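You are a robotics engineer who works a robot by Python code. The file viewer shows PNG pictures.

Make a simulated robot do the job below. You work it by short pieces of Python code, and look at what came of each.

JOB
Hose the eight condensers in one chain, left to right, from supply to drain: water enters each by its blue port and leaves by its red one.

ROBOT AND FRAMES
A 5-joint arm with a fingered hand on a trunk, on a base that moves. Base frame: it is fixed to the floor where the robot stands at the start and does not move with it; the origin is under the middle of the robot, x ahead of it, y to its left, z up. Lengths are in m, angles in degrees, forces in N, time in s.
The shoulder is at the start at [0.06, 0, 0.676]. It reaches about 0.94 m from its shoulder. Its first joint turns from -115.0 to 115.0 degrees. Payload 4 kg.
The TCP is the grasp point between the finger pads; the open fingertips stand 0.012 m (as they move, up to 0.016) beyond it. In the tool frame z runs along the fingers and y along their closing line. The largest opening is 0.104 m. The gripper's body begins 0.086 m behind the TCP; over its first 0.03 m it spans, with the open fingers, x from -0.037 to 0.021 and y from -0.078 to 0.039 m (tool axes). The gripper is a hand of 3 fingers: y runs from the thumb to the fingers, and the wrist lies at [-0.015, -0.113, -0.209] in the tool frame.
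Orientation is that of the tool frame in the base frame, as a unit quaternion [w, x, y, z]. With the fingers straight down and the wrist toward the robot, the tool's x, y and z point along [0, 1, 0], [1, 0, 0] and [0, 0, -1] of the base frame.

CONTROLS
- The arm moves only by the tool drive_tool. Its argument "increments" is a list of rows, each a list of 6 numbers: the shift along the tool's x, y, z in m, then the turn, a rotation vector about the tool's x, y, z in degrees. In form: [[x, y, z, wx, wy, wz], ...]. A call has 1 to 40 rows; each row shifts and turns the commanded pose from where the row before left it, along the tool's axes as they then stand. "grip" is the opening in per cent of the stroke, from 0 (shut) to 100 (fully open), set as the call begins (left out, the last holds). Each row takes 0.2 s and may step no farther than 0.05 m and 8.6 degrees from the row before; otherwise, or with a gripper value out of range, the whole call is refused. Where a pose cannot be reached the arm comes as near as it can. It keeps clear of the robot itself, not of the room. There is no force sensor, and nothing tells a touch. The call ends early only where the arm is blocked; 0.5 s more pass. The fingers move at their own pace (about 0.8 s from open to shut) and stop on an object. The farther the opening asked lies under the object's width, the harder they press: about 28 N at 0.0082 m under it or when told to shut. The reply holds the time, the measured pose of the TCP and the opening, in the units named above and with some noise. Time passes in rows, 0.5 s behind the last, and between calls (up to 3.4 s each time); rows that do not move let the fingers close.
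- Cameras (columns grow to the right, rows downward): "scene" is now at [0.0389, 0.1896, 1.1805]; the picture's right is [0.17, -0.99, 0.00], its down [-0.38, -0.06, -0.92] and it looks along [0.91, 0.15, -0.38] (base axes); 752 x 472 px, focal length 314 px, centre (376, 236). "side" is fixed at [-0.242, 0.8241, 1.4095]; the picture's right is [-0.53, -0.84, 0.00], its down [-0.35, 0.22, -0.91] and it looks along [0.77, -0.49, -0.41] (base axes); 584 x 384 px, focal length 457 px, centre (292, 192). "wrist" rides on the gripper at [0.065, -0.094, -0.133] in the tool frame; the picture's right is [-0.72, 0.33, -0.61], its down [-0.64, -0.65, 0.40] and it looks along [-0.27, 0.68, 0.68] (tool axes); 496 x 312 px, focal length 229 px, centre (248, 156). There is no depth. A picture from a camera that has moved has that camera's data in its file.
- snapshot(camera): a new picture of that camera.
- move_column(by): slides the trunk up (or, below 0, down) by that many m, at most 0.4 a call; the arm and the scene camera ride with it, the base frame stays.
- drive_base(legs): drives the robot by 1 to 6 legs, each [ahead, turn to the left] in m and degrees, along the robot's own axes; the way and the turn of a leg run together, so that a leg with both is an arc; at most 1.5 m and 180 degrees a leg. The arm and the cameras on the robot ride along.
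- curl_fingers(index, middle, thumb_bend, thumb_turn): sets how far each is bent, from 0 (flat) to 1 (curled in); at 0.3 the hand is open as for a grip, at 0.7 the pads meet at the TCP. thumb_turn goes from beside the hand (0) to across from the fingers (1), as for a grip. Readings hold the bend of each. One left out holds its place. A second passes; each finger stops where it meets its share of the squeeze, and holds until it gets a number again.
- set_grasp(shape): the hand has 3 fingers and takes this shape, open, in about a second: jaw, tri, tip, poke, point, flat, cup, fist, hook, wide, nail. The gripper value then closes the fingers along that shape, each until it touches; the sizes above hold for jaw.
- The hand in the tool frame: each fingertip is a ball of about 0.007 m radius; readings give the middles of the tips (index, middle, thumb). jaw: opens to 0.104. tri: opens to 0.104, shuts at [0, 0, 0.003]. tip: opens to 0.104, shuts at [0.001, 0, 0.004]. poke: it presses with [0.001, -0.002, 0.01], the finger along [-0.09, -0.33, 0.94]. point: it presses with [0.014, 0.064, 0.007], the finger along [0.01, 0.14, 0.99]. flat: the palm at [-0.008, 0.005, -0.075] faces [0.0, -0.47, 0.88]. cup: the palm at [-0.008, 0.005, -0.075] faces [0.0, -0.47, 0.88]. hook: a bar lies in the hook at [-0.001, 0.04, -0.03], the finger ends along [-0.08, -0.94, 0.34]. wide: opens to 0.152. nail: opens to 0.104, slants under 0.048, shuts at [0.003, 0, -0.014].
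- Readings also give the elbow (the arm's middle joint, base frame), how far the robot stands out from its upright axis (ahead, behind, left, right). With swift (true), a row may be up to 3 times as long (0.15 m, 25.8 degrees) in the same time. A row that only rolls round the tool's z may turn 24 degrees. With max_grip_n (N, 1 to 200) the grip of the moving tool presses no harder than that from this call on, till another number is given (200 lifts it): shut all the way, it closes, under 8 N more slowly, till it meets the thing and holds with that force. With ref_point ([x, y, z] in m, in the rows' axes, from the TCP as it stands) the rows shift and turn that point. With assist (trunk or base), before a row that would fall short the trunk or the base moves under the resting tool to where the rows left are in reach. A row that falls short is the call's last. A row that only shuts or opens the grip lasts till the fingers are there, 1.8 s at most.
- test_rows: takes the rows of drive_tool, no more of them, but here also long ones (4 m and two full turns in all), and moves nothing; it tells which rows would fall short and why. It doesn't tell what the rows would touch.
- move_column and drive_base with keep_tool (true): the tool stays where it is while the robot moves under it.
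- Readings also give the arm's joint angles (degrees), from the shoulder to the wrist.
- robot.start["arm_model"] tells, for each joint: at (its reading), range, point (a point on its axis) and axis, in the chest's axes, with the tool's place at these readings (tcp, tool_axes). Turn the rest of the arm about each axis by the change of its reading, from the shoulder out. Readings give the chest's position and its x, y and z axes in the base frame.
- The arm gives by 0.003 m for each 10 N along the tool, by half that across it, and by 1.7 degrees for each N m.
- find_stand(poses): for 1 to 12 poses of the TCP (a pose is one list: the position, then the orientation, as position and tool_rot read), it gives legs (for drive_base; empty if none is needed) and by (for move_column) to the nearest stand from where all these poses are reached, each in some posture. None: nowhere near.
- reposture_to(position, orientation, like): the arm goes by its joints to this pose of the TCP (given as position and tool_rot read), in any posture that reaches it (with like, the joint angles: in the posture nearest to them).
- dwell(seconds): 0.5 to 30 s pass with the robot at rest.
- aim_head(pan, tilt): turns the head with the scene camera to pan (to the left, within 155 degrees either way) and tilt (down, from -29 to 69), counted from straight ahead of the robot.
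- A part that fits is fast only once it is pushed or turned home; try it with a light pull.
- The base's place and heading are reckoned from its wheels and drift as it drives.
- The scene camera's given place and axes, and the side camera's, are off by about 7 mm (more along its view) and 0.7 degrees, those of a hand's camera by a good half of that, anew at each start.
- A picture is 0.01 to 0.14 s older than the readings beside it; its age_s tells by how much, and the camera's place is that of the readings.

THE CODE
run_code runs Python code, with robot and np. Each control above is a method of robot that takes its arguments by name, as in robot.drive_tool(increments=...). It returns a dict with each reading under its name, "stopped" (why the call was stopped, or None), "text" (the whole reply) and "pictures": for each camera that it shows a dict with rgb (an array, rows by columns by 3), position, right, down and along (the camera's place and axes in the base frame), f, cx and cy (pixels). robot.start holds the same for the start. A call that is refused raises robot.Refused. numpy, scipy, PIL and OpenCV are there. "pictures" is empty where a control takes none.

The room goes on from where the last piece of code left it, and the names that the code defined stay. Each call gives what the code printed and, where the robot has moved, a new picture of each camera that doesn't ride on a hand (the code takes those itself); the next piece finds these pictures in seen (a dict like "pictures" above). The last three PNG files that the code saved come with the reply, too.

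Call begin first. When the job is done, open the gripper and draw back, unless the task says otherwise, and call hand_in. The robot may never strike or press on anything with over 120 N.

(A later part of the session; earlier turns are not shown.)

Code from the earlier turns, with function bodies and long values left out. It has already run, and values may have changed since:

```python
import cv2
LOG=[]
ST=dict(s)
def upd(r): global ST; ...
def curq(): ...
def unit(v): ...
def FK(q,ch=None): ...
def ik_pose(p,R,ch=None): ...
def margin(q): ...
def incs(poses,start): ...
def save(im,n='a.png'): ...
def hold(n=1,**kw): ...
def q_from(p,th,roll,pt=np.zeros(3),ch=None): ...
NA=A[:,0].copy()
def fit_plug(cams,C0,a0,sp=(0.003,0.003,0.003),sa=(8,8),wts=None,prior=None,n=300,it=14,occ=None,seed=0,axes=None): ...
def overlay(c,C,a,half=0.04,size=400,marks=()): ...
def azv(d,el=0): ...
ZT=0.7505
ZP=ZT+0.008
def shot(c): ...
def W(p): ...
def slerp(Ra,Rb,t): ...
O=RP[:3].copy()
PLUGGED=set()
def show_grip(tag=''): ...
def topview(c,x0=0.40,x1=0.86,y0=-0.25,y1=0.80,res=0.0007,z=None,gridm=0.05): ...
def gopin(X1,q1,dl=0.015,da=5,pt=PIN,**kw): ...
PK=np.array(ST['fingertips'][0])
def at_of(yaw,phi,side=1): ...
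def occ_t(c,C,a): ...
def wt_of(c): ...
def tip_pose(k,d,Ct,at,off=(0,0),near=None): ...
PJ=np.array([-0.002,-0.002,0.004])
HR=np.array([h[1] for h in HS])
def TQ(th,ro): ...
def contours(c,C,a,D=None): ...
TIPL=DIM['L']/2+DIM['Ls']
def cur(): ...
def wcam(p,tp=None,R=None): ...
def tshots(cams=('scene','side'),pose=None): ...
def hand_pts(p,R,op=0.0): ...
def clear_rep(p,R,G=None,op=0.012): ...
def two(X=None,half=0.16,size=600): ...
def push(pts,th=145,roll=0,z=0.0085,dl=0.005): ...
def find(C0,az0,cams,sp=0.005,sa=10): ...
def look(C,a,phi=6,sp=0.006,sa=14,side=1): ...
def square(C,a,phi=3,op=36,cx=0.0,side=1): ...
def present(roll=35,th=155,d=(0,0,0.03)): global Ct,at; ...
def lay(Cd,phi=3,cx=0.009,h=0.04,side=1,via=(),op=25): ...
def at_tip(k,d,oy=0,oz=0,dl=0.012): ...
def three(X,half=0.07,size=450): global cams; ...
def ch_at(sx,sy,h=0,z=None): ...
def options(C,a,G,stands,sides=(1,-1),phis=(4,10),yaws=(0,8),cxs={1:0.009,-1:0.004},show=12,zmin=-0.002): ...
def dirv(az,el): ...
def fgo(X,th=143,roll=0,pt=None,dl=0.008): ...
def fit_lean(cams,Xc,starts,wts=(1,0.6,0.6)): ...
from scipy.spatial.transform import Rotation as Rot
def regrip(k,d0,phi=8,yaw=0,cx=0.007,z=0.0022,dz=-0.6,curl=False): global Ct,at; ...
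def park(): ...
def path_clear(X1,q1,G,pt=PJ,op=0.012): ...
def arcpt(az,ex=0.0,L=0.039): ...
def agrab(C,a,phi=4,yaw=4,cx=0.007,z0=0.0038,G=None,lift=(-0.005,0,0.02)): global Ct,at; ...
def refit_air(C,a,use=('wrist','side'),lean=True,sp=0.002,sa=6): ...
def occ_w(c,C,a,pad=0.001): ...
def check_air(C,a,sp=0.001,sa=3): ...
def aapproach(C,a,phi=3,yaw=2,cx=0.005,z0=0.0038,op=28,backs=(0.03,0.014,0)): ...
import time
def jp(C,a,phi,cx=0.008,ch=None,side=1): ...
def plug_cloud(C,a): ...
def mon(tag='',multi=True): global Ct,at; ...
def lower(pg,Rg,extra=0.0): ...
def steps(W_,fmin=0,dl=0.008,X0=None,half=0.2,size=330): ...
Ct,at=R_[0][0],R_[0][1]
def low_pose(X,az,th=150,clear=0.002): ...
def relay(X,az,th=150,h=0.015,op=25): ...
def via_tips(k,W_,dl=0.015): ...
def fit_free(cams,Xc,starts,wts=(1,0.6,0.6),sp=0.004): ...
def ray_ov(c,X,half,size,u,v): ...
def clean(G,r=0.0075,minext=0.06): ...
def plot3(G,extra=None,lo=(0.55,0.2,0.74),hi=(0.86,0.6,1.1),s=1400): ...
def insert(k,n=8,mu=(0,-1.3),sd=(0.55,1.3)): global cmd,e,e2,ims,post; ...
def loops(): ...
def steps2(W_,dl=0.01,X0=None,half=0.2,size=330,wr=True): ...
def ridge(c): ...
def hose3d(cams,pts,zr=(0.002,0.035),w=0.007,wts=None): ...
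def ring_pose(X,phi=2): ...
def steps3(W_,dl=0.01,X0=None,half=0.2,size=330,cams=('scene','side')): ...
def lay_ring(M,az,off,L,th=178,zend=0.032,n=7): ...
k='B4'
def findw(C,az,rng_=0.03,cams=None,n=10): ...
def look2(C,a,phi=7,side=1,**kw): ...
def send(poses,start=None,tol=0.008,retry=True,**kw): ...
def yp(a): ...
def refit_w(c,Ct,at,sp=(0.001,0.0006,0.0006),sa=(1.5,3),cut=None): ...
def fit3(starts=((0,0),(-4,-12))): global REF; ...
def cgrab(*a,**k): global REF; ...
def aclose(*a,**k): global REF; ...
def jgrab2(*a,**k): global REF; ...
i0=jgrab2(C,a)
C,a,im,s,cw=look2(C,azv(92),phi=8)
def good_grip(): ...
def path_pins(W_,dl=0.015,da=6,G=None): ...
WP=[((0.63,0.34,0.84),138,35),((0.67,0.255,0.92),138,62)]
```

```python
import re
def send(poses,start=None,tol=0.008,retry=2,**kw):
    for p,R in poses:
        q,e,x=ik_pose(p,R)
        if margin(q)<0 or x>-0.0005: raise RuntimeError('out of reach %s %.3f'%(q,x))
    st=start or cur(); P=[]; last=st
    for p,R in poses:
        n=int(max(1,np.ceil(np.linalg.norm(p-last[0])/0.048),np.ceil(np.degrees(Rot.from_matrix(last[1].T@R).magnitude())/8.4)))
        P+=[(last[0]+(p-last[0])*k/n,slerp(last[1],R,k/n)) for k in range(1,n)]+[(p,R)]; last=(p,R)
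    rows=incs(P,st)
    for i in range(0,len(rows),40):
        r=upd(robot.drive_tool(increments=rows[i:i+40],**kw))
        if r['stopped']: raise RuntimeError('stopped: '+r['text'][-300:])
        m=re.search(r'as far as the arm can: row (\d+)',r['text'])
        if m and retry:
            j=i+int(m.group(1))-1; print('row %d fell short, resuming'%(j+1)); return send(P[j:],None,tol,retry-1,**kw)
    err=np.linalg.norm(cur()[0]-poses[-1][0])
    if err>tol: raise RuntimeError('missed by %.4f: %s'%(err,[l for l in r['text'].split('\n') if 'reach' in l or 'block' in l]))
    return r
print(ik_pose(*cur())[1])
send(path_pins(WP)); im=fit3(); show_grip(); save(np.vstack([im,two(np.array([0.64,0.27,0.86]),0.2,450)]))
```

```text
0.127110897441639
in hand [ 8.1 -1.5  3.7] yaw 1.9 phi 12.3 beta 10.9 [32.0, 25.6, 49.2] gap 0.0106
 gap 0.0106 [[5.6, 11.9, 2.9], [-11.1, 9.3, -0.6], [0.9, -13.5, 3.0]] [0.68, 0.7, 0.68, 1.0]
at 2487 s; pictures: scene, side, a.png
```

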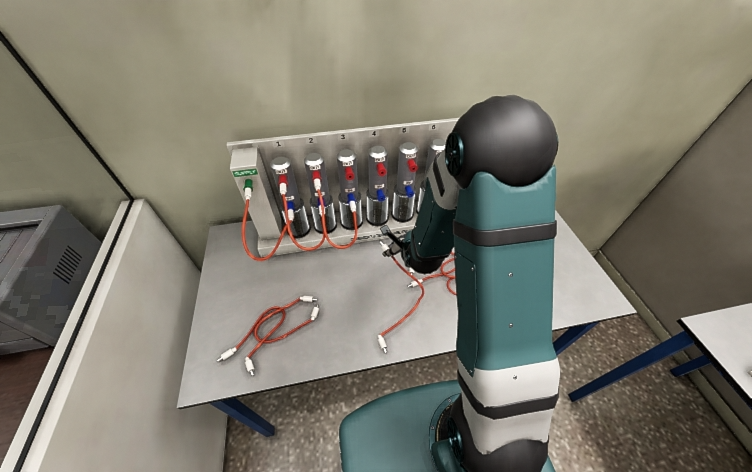

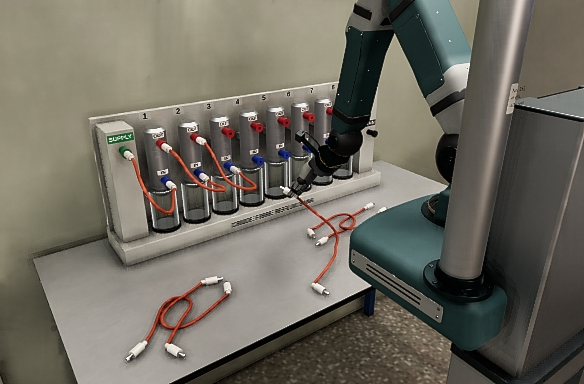

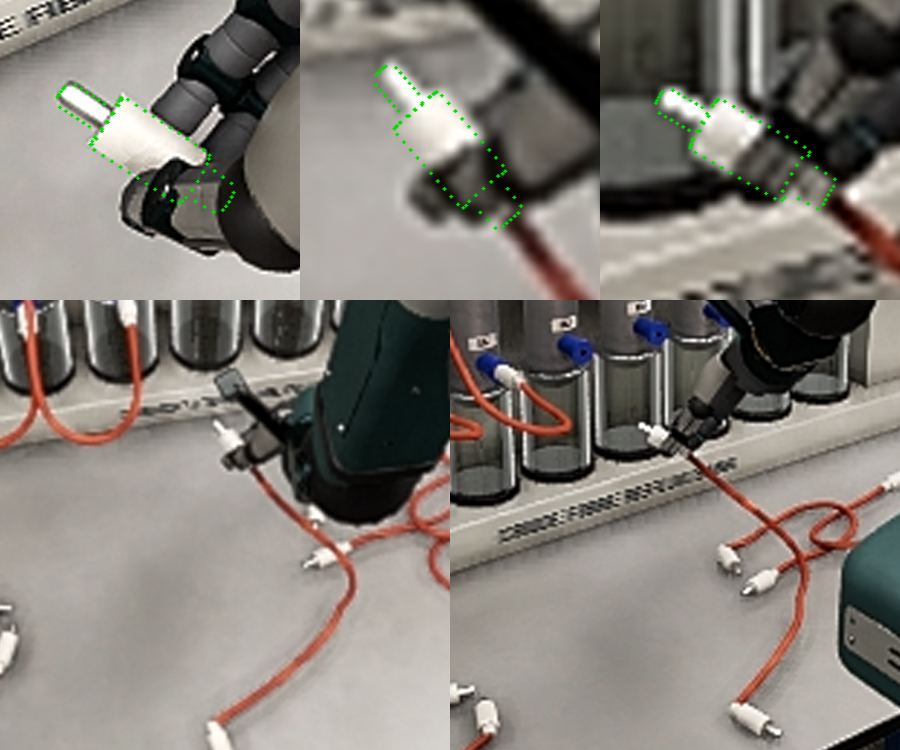

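```python
via_tips(k,[(0.04,0,0.0),(0.013,0,0)],dl=0.014)
done,im=insert(k); save(im); print(PLUGGED,yp(at))
```

```text
peck (np.float64(0.0), np.float64(-1.4)) from [-2.7 -0.  -1.4] rigid [-0.2  0.4 -3.1] seen [-1.3  0.7 -3. ] [-0.1 -1.4] 33.5 0.0097
peck (np.float64(0.0), np.float64(-1.0)) from [-3.1 -0.3 -1. ] rigid [-1.   0.1 -1.5] seen [-1.7  0.  -1.3] [-0.3 -1.1] 32.7 0.0097
peck (np.float64(0.0), np.float64(-0.2)) from [-2.8 -0.3 -0.3] rigid [-1.3  0.2 -0.5] seen [-1.9  0.1 -0.5] [-0.  -1.7] 35.2 0.0097
peck (np.float64(0.0), np.float64(0.4)) from [-1.8  0.   0.7] rigid [-1.5  0.3  0.2] seen [-2.   0.2 -0. ] [ 0.1 -2. ] 33.9 0.0099
peck (np.float64(-0.2), np.float64(-2.8)) from [-1.9  0.2 -2.9] rigid [-1.  -0.5 -4.2] seen [-2.1 -0.3 -4.5] [ 1.1 -2.7] 32.5 0.0096
peck (np.float64(0.6), np.float64(-1.2)) from [-2.   0.6 -1.4] rigid [-1.4  0.8 -2.2] seen [-1.8  0.4 -1.8] [ 0.1 -1.7] 32.9 0.0096
peck (np.float64(-0.6), np.float64(-2.0)) from [-1.8  0.  -1.6] rigid [-1.1 -0.3 -2.7] seen [-1.8 -1.1 -2.2] [ 0.4 -2.2] 40.7 0.0097
peck (np.float64(0.6), np.float64(-0.6)) from [-1.8  0.2 -0.5] rigid [-1.3  0.2 -1.2] seen [-1.8  0.1 -1.3] [ 1.3 -3.5] 34.5 0.0097
entered False
{'B3', 'B2', 'R1', 'S', 'B1', 'R2'} (np.float64(2.4883742785931973), np.float64(15.018690422184108))
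at 2514 s; pictures: scene, side, a.png
```

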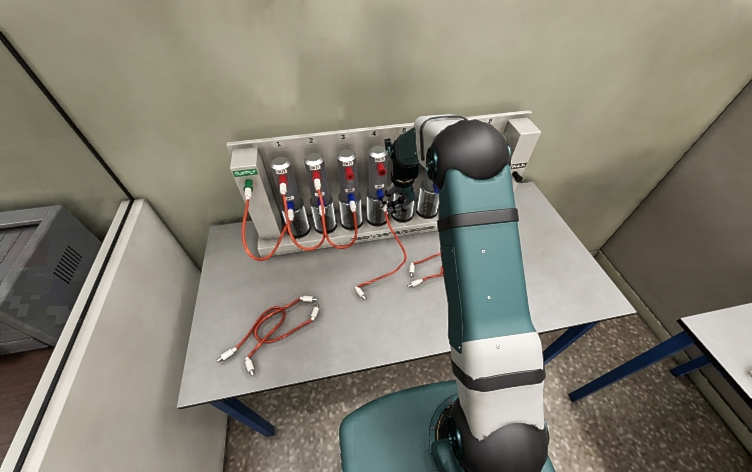

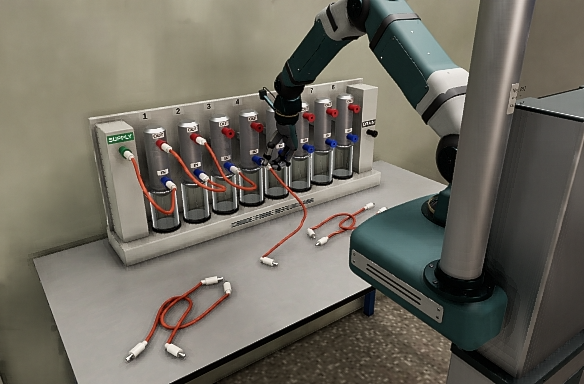

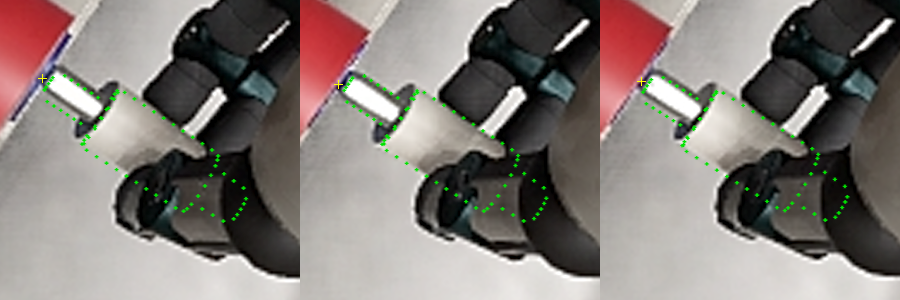

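```python
REF=None
send(path_pins([(cur()[0]+cur()[1]@PJ+np.array([-0.03,0,0]),curq()[1:4].sum(),curq()[4]),((0.72,0.25,0.92),142,55)]))
Ct,at=np.array([0.008,-0.0015,0.004]),at_of(2,8)
im=fit3(starts=((0,0),(-4,-12),(-6,-22))); show_grip(); save(np.vstack([im,two(np.array([0.70,0.29,0.86]),0.17,450)]))
```

```text
in hand [ 3.8 -0.1  0.9] yaw 4.9 phi -11.0 beta -5.7 [15.1, 9.6, 15.5] gap 0.0
 gap 0.0 [[5.9, 5.7, -0.6], [-11.1, 4.8, -3.4], [0.5, -2.9, 1.2]] [0.72, 0.73, 0.73, 1.0]
at 2517 s; pictures: scene, side, a.png
```

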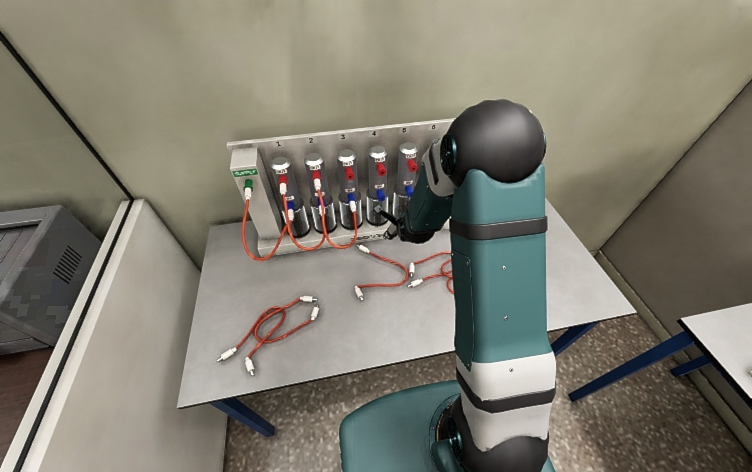

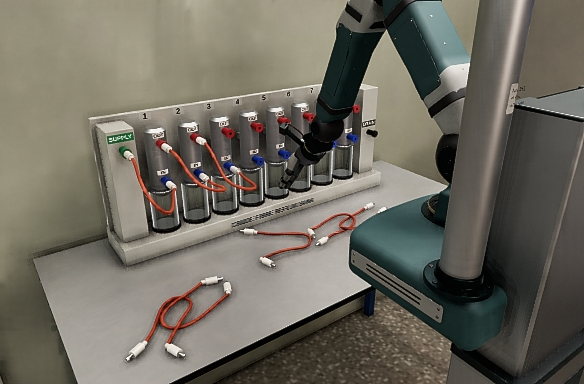

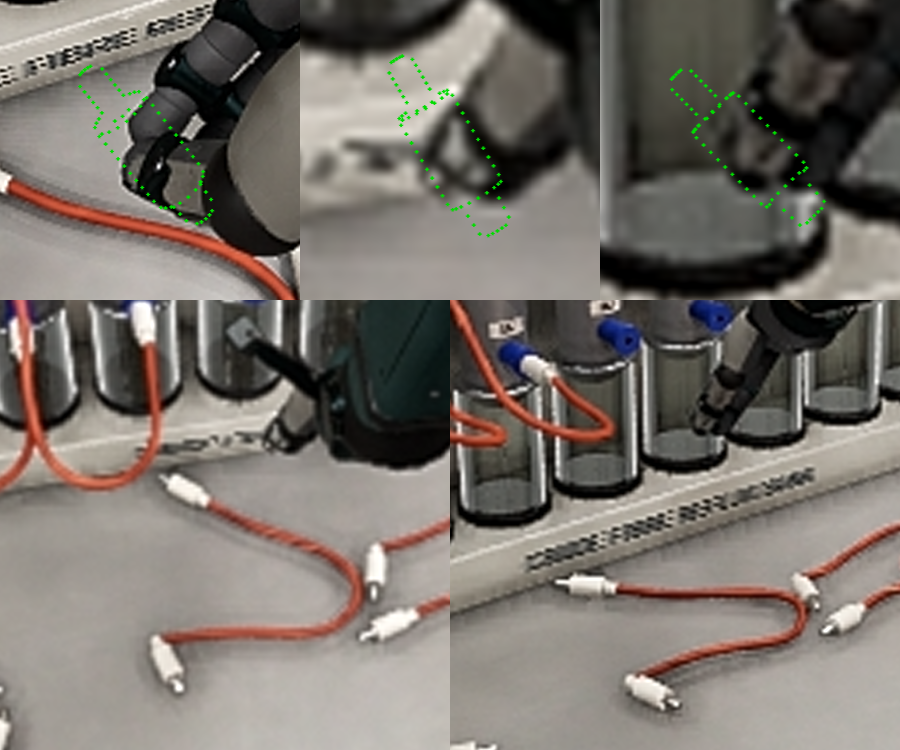

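```python
upd(robot.set_grasp(shape='jaw')); hold(1,grip=24)
gopin(np.array([0.66,0.16,0.93]),TQ(150,0),pt=PJ,dl=0.025,da=8); hold(1)
cs_=W(shot('scene')); cd_=W(shot('side')); cw=W(shot('wrist'))
C,a,s=findw([0.79,0.32],45,0.015,[cw,cs_,cd_]); print(((C-O)@NA),type(LOG),len(LOG))
save(np.hstack([topview(c,0.56,0.88,0.10,0.45,res=0.0006) for c in (cw,cs_)]))
for th in (125,135,145):
    X=np.array([0.803,0.308,ZT+0.0085]); q,x=q_from(X,th,0,PK); p,R=FK(q); kn=p+R@np.array([0,0.041,-0.035]); print(th,q.round(0),'knuckle',((kn-O)@NA).round(3),kn[2].round(3),clear_rep(p,R,loops(),op=0))
```

```text
found [0.815  0.3095 0.7585] az 47.4 [70.3, 63.2, 56.3]
-0.03443212453838699 <class 'list'> 1775
125 [ -6.  66. 101. -42.   0.] knuckle -0.019 0.808 table -5 rack 15 hose 32
135 [ -6.  64.  97. -26.   0.] knuckle -0.011 0.802 table -2 rack 7 hose 11
145 [-6. 63. 91. -9.  0.] knuckle -0.004 0.795 table -0 rack 1 hose 6
at 2523 s; pictures: scene, side, a.png
```

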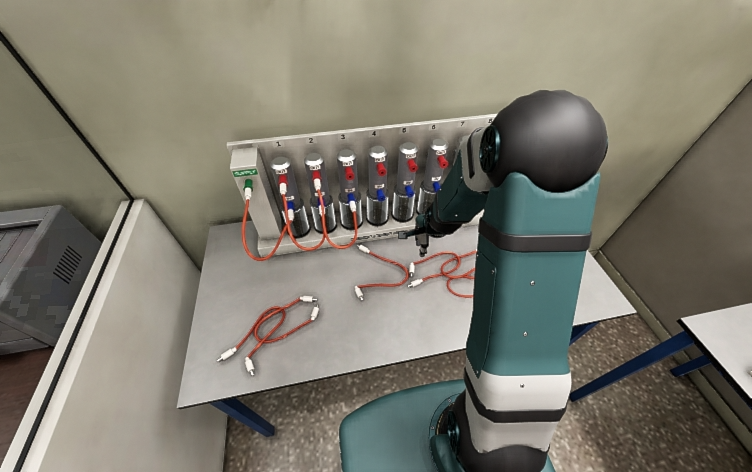

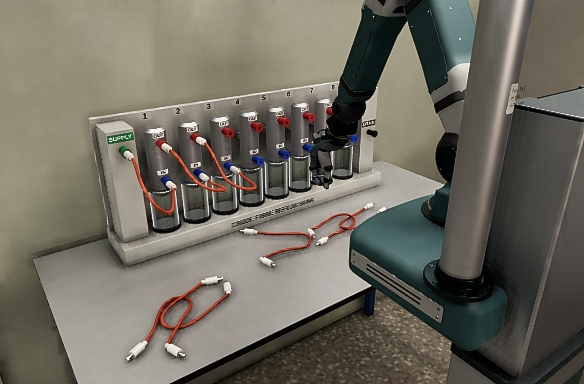

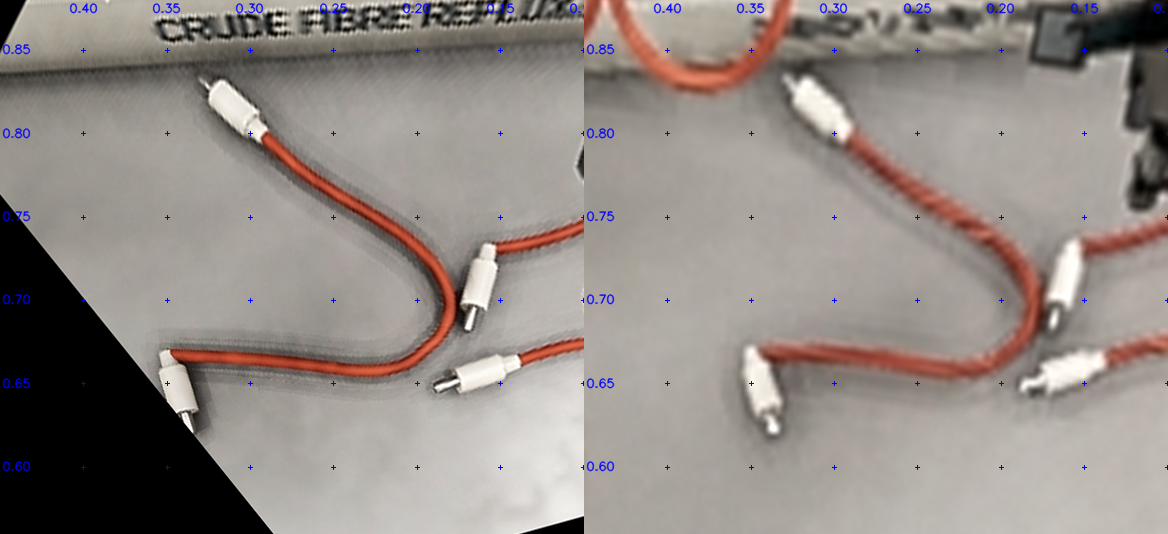

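```python
push([(0.793,0.259),(0.765,0.285),(0.735,0.303),(0.70,0.312),(0.68,0.315)],th=136,z=0.0072)
gopin(np.array([0.66,0.20,0.90]),TQ(150,0),pt=PJ,dl=0.025,da=8); hold(1)
cs_=W(shot('scene')); cd_=W(shot('side')); cw=W(shot('wrist'))
save(np.hstack([topview(c,0.50,0.82,0.10,0.48,res=0.0007) for c in (cw,cs_)]))
```

```text
at 2542 s; pictures: scene, side, a.png
```

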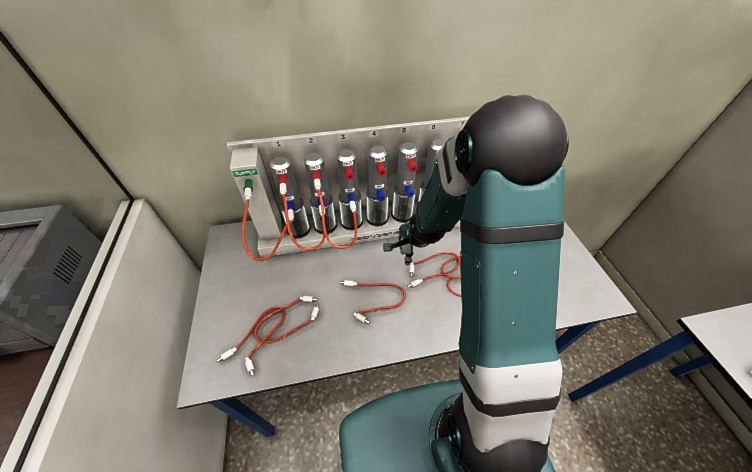

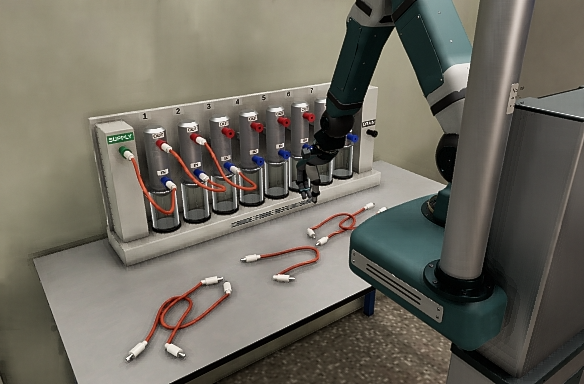

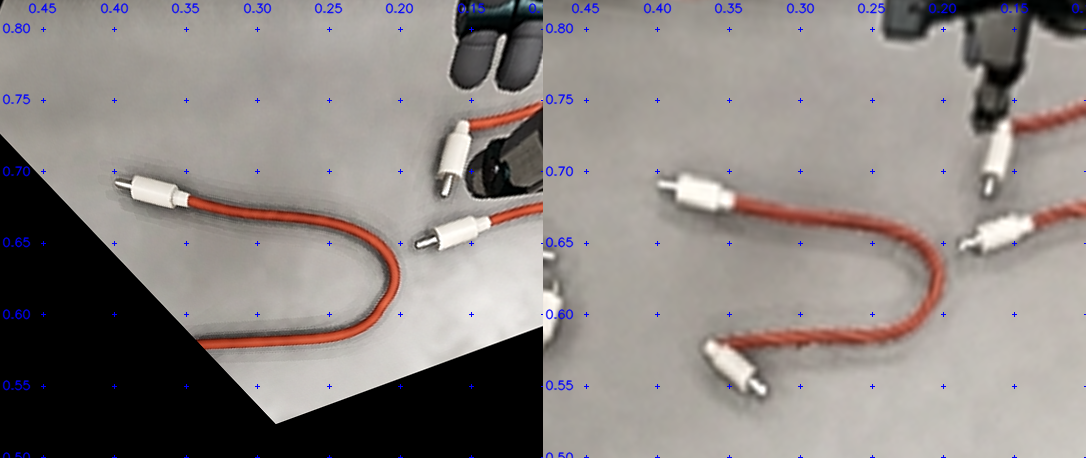

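```python
DATA=[]
def scan_w(c,C0,a0,cut=None,ds=(-6,-2,2,6,10,14,19),show=False):
    """d: how far the tip has swung toward the camera, about the pinch"""
    pv=C0-a0*0.005; ray_=unit(c['position']-pv); u=unit(ray_-a0*(ray_@a0)); out=[]
    def occ_of(C,a):
        oc=occ_t(c,C,a)
        if cut is not None: oc=oc*(((contours(c,C[None],a[None])[0][0]-C)@a)<TIPL-cut)
        return oc
    oc=occ_of(C0,a0)
    for d in ds:
        a=unit(a0*np.cos(np.radians(d))+u*np.sin(np.radians(d)))
        C,a,s=fit_plug([c],pv+a*0.005,a,sp=(0.0012,0.0002,0.0007),sa=(1.0,2.5),occ=[oc],axes=ray_,it=7,n=110)
        out.append((s[0],d,C,a))
    if show: print([(d,s) for s,d,_,_ in out])
    s,d,C,a=max(out,key=lambda o:o[0]-0.02*abs(o[1]))
    C,a,s=fit_plug([c],C,a,sp=(0.0005,0.0002,0.0003),sa=(2,1),occ=[oc],axes=ray_,it=8,n=150)
    return C,a,s[0]
C,a,im,s,cw=look2(np.array([0.687,0.373,ZP]),azv(77),phi=12)
pg,Rg,ims=cgrab(C,a,phi=12,cx=0.0065,pre=22,op=25,lift=0.012)
if ST['finger_gap']>0.005:
    im3=fit3(); c=wcam(shot('wrist')); DATA.append((c,Ct.copy(),at.copy()))
    t0=time.time(); C_,a_,s_=scan_w(c,Ct,at,ds=(-12,-8,-4,0,4,8,12),show=True); print(time.time()-t0,(C_*1000).round(1),np.round(yp(a_),1),s_); save(im3)
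```

```text
look [0.6842 0.3711 0.7585] az 75.0 [70.3] yaw off 15.9
yaw off 16.0 [-13.  58. 117. -36.  18.] table -1 rack 111
down [0.1 0.3 0.1] tips [11.   6.9  8.3]
curl gap 0.0098 [[6.8, 12.5, 2.8], [-10.9, 11.0, 1.7], [1.0, -11.0, 2.1]] [0.66, 0.69, 0.66, 1.0]
up gap 0.0094 [[6.8, 12.5, 3.7], [-12.4, 10.6, 1.7], [1.0, -11.0, 2.1]] [0.67, 0.69, 0.66, 1.0]
grab C [ 7.  -0.5  5.4] yaw,phi [ 2.5 12.9] tip [34.3  0.7 11.6] 48.1 gap 0.0094 [0.67, 0.69, 0.66, 1.0]
in hand [ 6.9 -0.7  5.2] yaw 5.1 phi 17.5 beta 17.0 [47.3, 25.4, 41.0] gap 0.0094
[(-12, 45.8), (-8, 47.3), (-4, 49.0), (0, 48.3), (4, 47.4), (8, 45.4), (12, 42.5)]
1.0463242530822754 [ 6.7 -0.5  5.5] [ 7.3 21. ] 49.0
at 2553 s; pictures: scene, side, a.png
```

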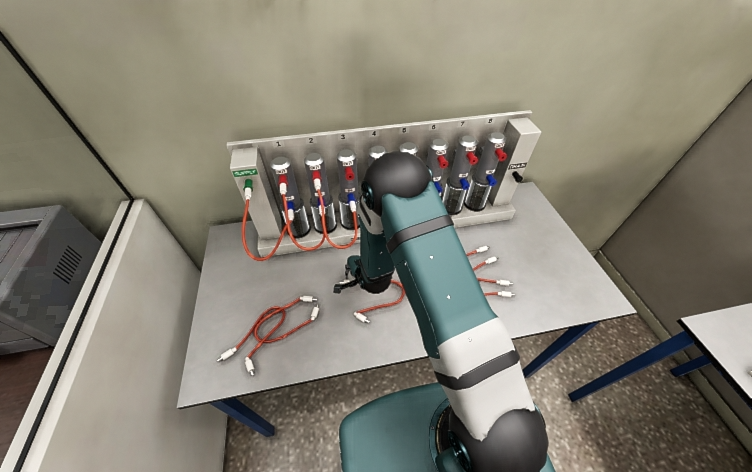

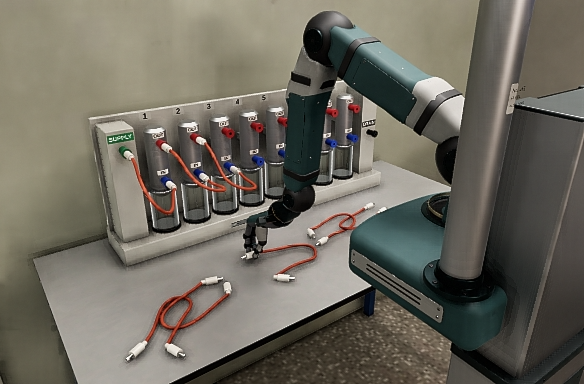

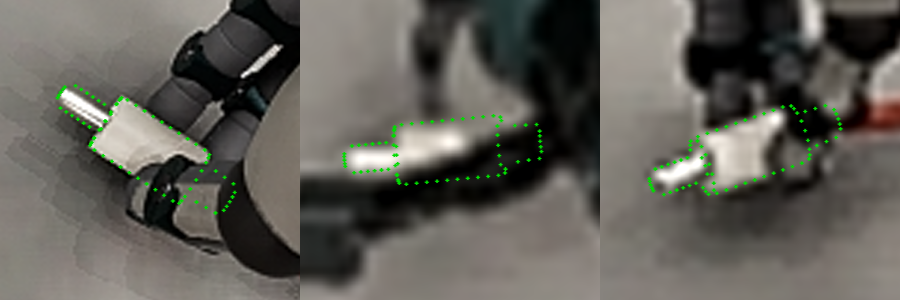

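```python
send(path_pins([((0.665,0.30,0.85),142,40),((0.69,0.205,0.92),146,58)],G=loops()))
im=fit3(); show_grip(); DATA.append((wcam(shot('wrist')),Ct.copy(),at.copy())); save(np.vstack([im,two(np.array([0.66,0.25,0.86]),0.17,450)]))
```

```text
clear 31
in hand [ 6.1 -1.7  4.4] yaw 0.9 phi 14.2 beta 11.9 [32.1, 37.6, 44.6] gap 0.0093
 gap 0.0093 [[6.8, 12.5, 3.7], [-12.4, 10.6, 1.7], [0.4, -10.3, 2.5]] [0.67, 0.69, 0.66, 1.0]
at 2558 s; pictures: scene, side, a.png
```

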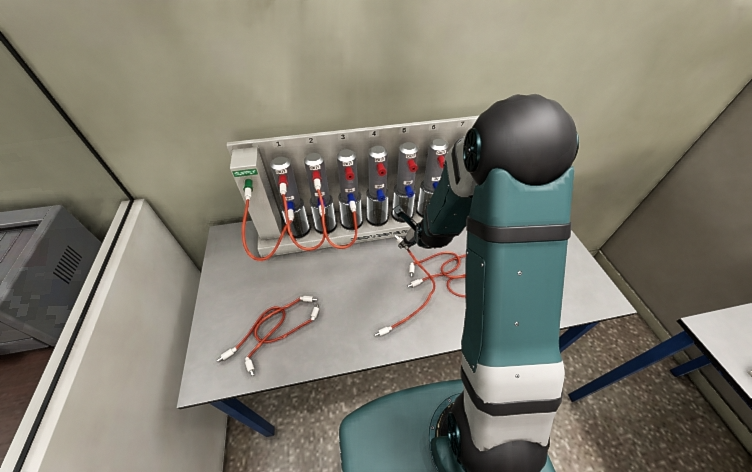

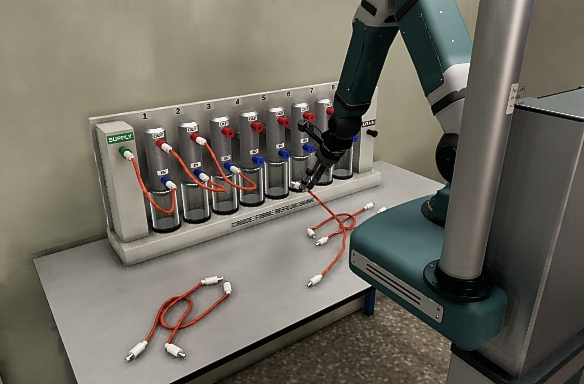

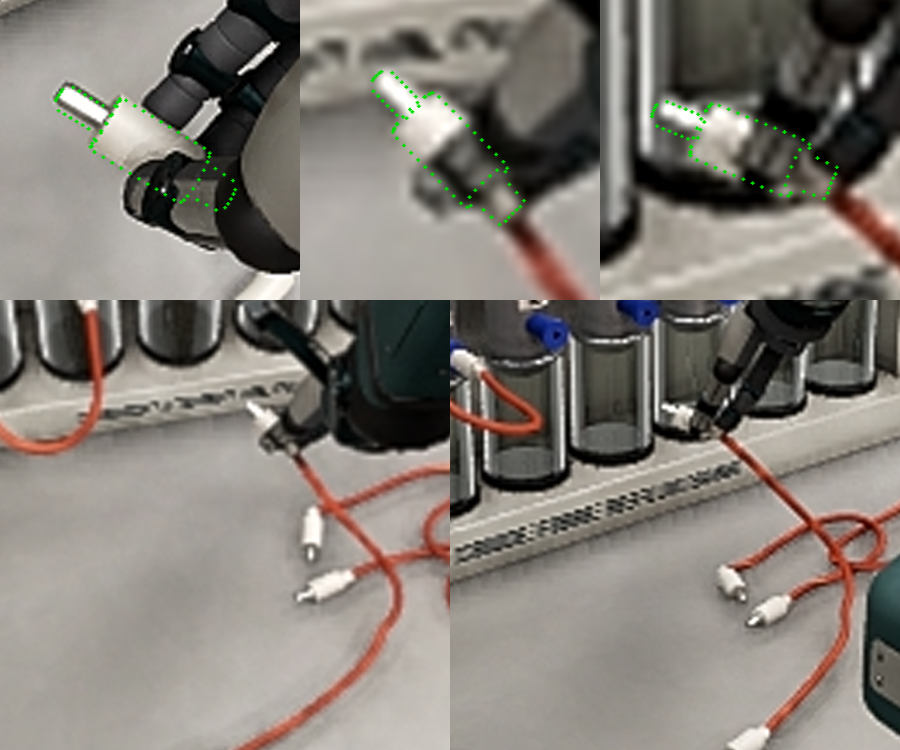

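```python
o=tip_pose(k,0.012,Ct,at,near=np.array([-10,30,70,70,95])); print(o[2].round(0),o[2][1:4].sum())
send(path_pins([((0.775,0.17,0.955),162,62)]))
im=fit3(); show_grip(); DATA.append((wcam(shot('wrist')),Ct.copy(),at.copy())); save(np.vstack([im,two(np.array([0.70,0.22,0.86]),0.17,450)]))
```

```text
[ 2. 42. 90. 36. 94.] 168.12253778394017
in hand [ 5.1 -0.6  6.1] yaw 2.2 phi 12.6 beta 11.4 [41.0, 40.7, 30.6] gap 0.009
 gap 0.009 [[6.8, 12.5, 3.7], [-12.4, 10.6, 1.7], [0.4, -10.3, 2.5]] [0.67, 0.69, 0.66, 1.0]
at 2562 s; pictures: scene, side, a.png
```

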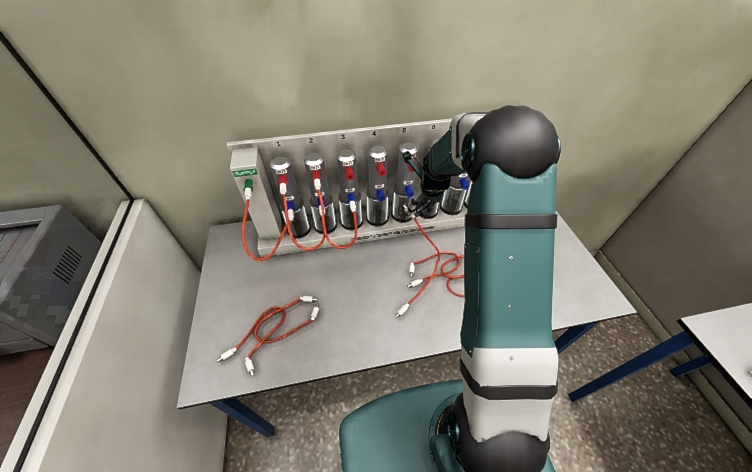

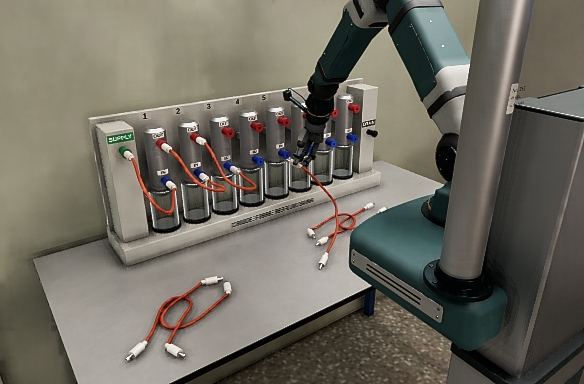

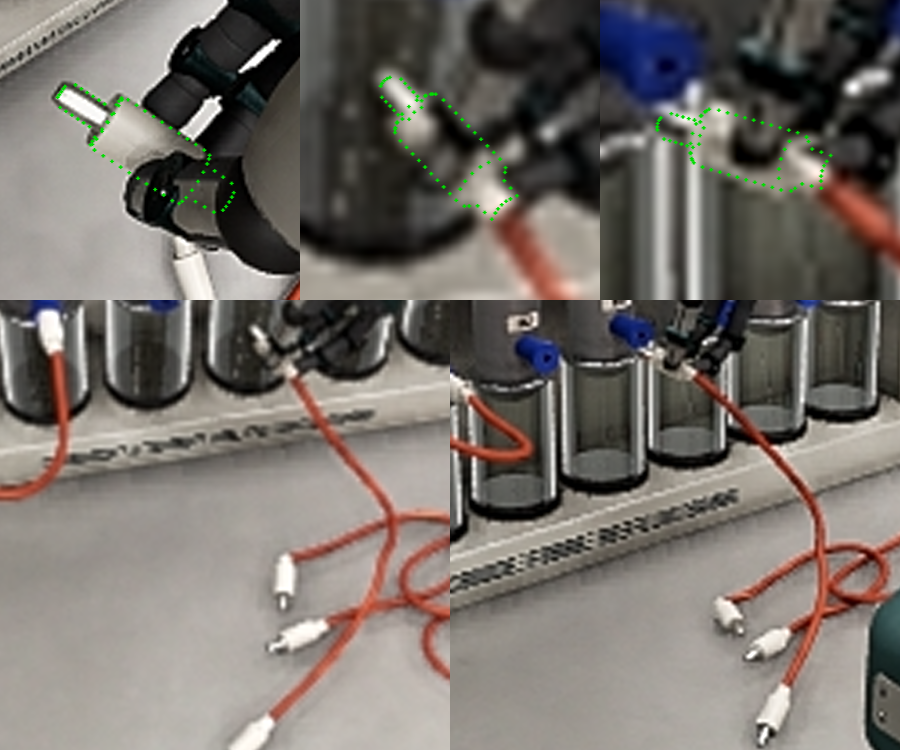

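```python
cs=tshots(); wts=[wt_of(c) for c in cs]; rows=[]
for y_,f_,z_ in ((2,13,5),(-2,5,4.5),(-4,-2,4),(-6,-8,3.5)):
    C0,a0=np.array([0.006,-0.0015,z_/1000]),at_of(y_,f_)
    C0,a0,sc_=fit_plug(cs,C0,a0,sp=(0.0012,0.0008,0.0008),sa=(3,3),wts=wts,occ=[occ_t(c,C0,a0) for c in cs],axes=np.array([0,1.,0]),it=9,n=150)
    print((C0*1000).round(1),np.round(yp(a0),1),sc_,round(np.dot(sc_,wts),1)); rows.append((np.dot(sc_,wts),C0,a0))
_,Ct,at=max(rows,key=lambda r:r[0]); REF=(Ct.copy(),at.copy()); show_grip()
save(np.vstack([np.hstack([overlay(c,Ct,at,0.04,400) for c in cs]),np.hstack([overlay(c,Ct,None,0.04,400) for c in cs])]))
```

```text
[ 5.2 -1.1  5.6] [ 2.1 11.8] [40.1, 41.7, 24.0] 63.2
[ 5.5 -1.5  5. ] [-0.   8.8] [37.3, 42.6, 32.0] 63.5
[ 6.8 -0.9  5.8] [-4.8  2. ] [45.3, 41.1, 40.9] 74.1
[ 7.1 -1.2  5.2] [-5.1  1.2] [44.5, 38.6, 35.2] 70.4
 gap 0.009 [[6.8, 12.5, 3.7], [-12.4, 10.6, 1.7], [0.4, -10.3, 2.5]] [0.67, 0.69, 0.66, 1.0]
at 2562 s; pictures: a.png
```

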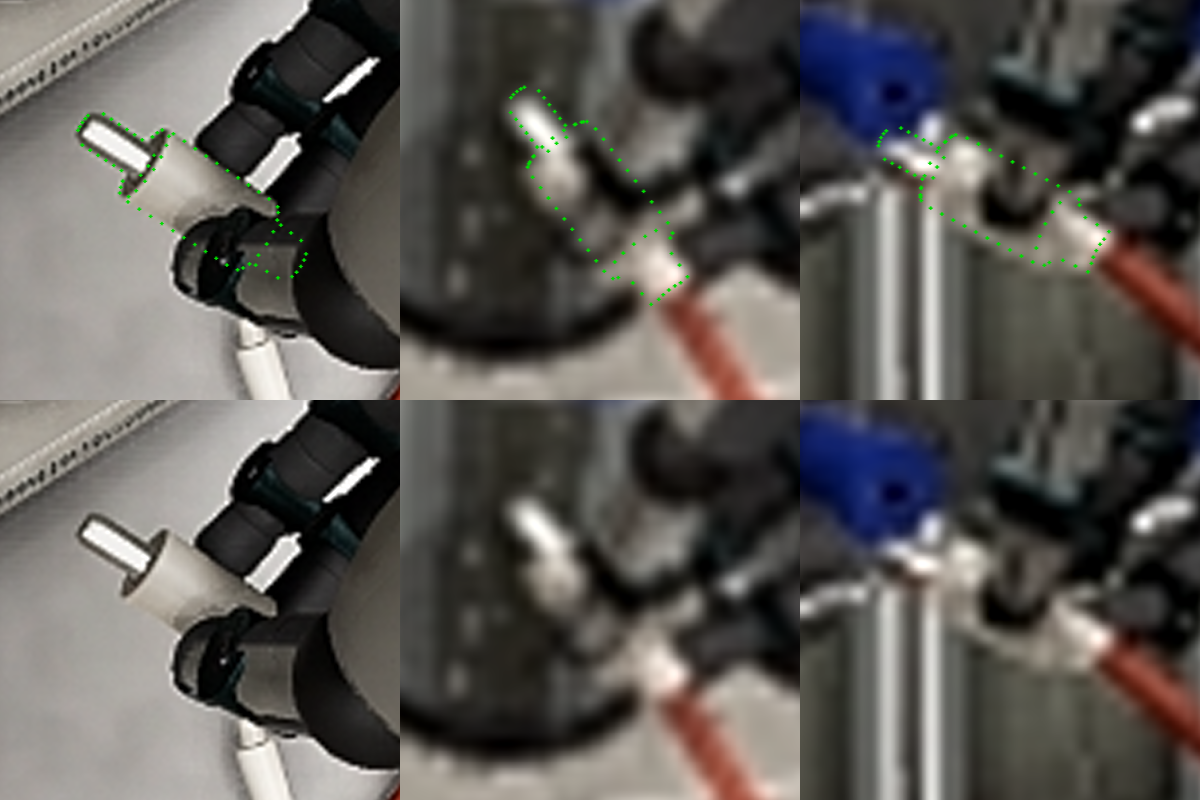

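```python
def fit3(starts=((0,0),(-3,-6),(-6,-12),(3,6)),size=300):
    global Ct,at,REF
    cs=tshots(); wts=[wt_of(c) for c in cs]; y0,f0=yp(at); pv=Ct-at*0.005; rows=[]
    for dy,df in starts:
        a0=at_of(y0+dy,f0+df); C0=pv+a0*0.005
        C0,a0,sc_=fit_plug(cs,C0,a0,sp=(0.0014,0.001,0.001),sa=(3,3.5),wts=wts,occ=[occ_t(c,C0,a0) for c in cs],axes=np.array([0,1.,0]),it=9,n=150)
        rows.append((np.dot(sc_,wts),C0,a0))
    _,C0,a0=max(rows,key=lambda r:r[0])
    Ct,at,sc_=fit_plug(cs,C0,a0,sp=(0.0007,0.0006,0.0006),sa=(2,2),wts=wts,occ=[occ_t(c,C0,a0) for c in cs],axes=np.array([0,1.,0]),it=9,n=200)
    REF=(Ct.copy(),at.copy()); y,f=yp(at)
    print('in hand',(Ct*1000).round(1),'yaw %.1f phi %.1f beta %.1f'%(y,f,np.degrees(np.arcsin(at@[0,.6,.8]))),sc_,'gap',ST['finger_gap'],[round(r[0]) for r in rows])
    return np.hstack([overlay(c,Ct,at,0.04,size) for c in cs])
send(path_pins([((0.775,0.19,0.99),135,80),((0.785,0.22,1.075),118,88)],dl=0.012,G=loops())); i0=two(np.array([0.72,0.24,0.92]),0.2,450); show_grip()
send(path_pins([((0.775,0.22,0.98),125,80),((0.77,0.215,0.94),135,62)],dl=0.012))
im=fit3(); save(np.vstack([im,i0,two(np.array([0.72,0.24,0.87]),0.2,450)]))
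```

```text
clear 133
 gap 0.0086 [[6.8, 12.5, 3.7], [-12.2, 11.0, 0.7], [-2.1, -11.3, 1.7]] [0.68, 0.7, 0.66, 1.0]
in hand [ 6.2 -1.   5.9] yaw -7.2 phi -3.9 beta -7.4 [37.9, 44.0, 46.3] gap 0.0084 [65, 70, 70, 63]
at 2569 s; pictures: scene, side, a.png
```

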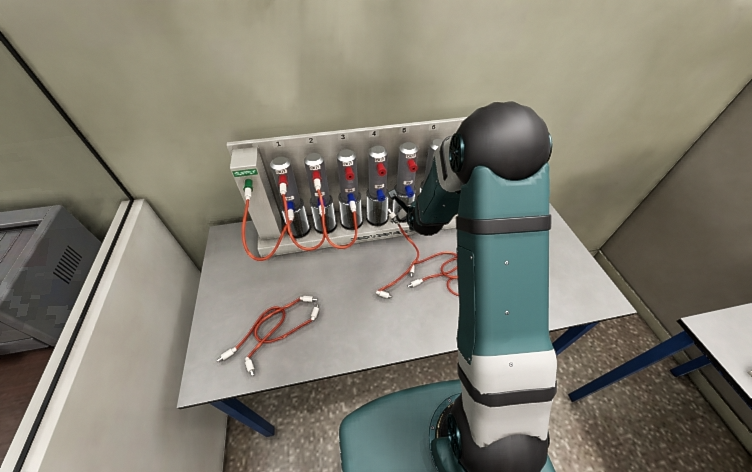

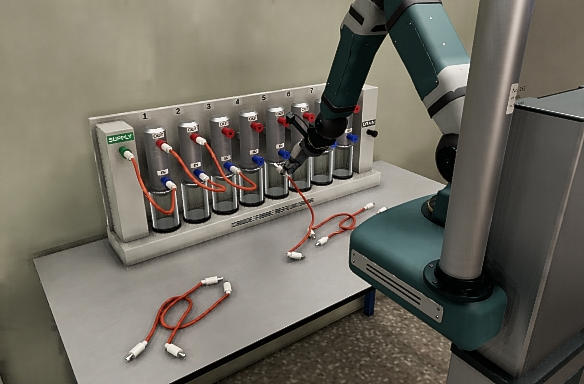

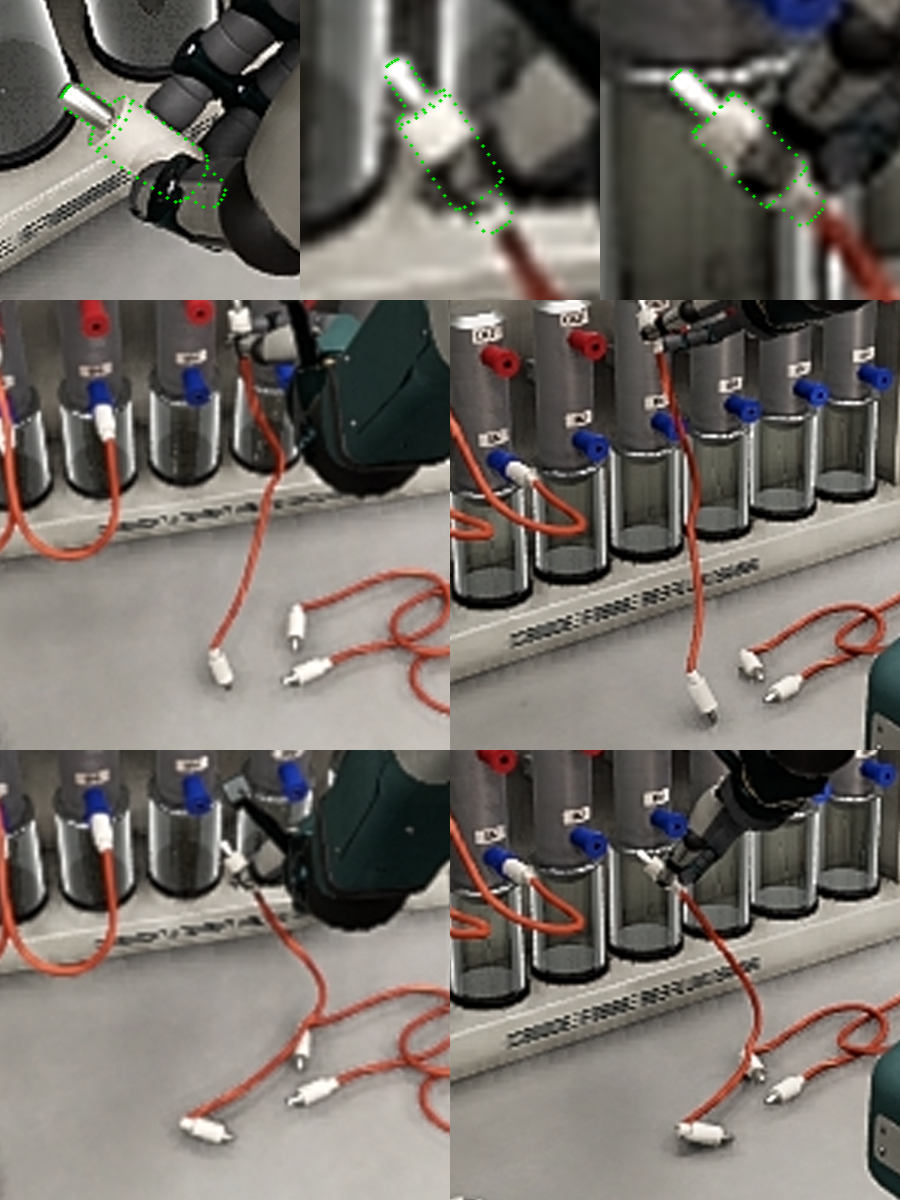

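```python
send(path_pins([((0.72,0.30,0.86),138,40),((0.69,0.36,0.80),142,15)],dl=0.012,G=loops())); show_grip()
C,a=relay((0.685,0.375),88,th=146,h=0.005,op=25)
hold(1,grip=24); C,a,im,s,cw=look2(C,a,phi=9); save(np.hstack([im,two(np.array([0.65,0.3,0.76]),0.17,400)]))
```

```text
clear 2
 gap 0.0083 [[6.8, 12.5, 3.7], [-12.3, 10.6, 1.6], [-2.1, -11.3, 1.7]] [0.68, 0.7, 0.66, 1.0]
relay [-13.  55. 114. -24.  29.] plug el 20 height 7
over gap 0.0083 [[6.8, 12.5, 3.7], [-12.3, 10.6, 1.6], [-2.1, -11.3, 1.7]] [0.68, 0.7, 0.66, 1.0]
look [0.6835 0.3745 0.7585] az 96.8 [72.7] yaw off -2.1
at 2580 s; pictures: scene, side, a.png
```

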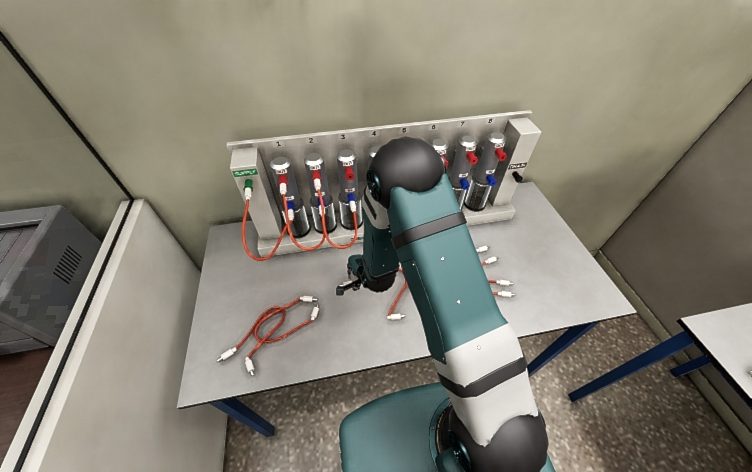

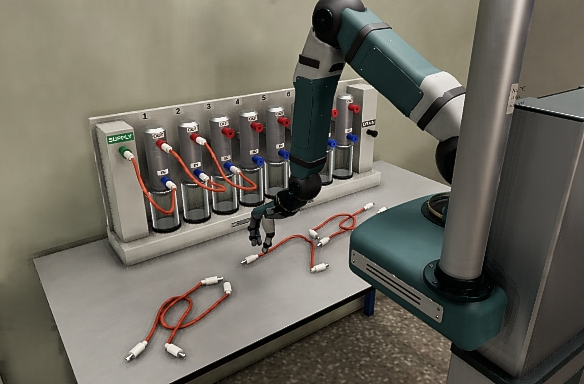

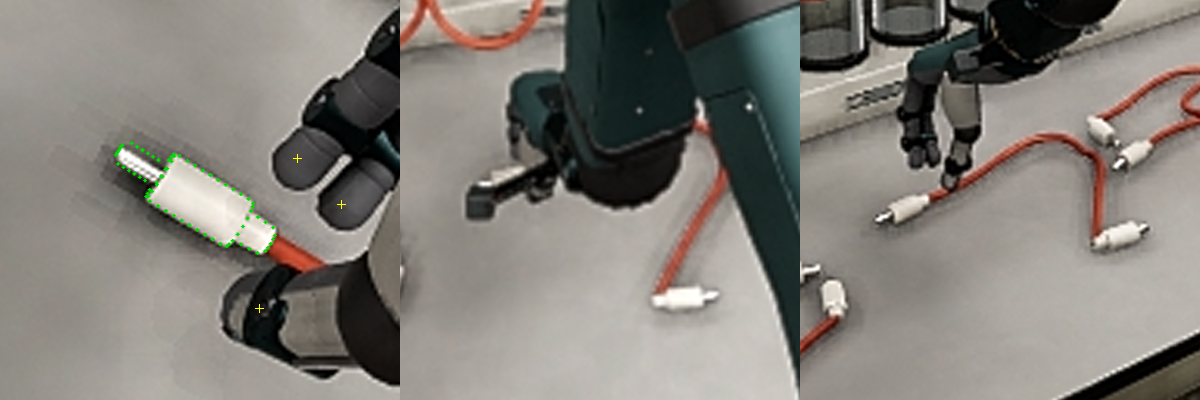

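```python
i0=jgrab2(C,a)
if ST['finger_gap']>0.004: C,a=relay((0.712,0.372),78,th=148,h=0.004,op=25)
hold(1,grip=24); C,a,im,s,cw=look2(C,azv(85),phi=10); save(np.hstack([im,two(np.array([0.65,0.3,0.76]),0.17,400)]))
```

```text
down [-0.7  0.1  0.1] tips [8.2 7.  8.3]
jaw gap 0.0068 [[6.6, 10.0, 5.2], [-11.2, 11.2, 4.5], [0.0, -15.1, 4.5]] [0.67, 0.67, 0.67, 1.0]
jaw C [ 2.6 -2.7  4.5] yaw,phi [2.6 1.4] tip [30.7 -1.4  5.2] 41.7 gap 0.0058 [0.67, 0.67, 0.67, 1.0]
relay [-12.  57. 107. -16.  28.] plug el 12 height 6
over gap 0.0058 [[6.6, 10.0, 5.2], [-11.2, 11.2, 4.5], [0.2, -15.2, 2.9]] [0.67, 0.67, 0.67, 1.0]
look [0.7098 0.3702 0.7585] az 87.8 [72.4] yaw off 4.4
at 2593 s; pictures: scene, side, a.png
```

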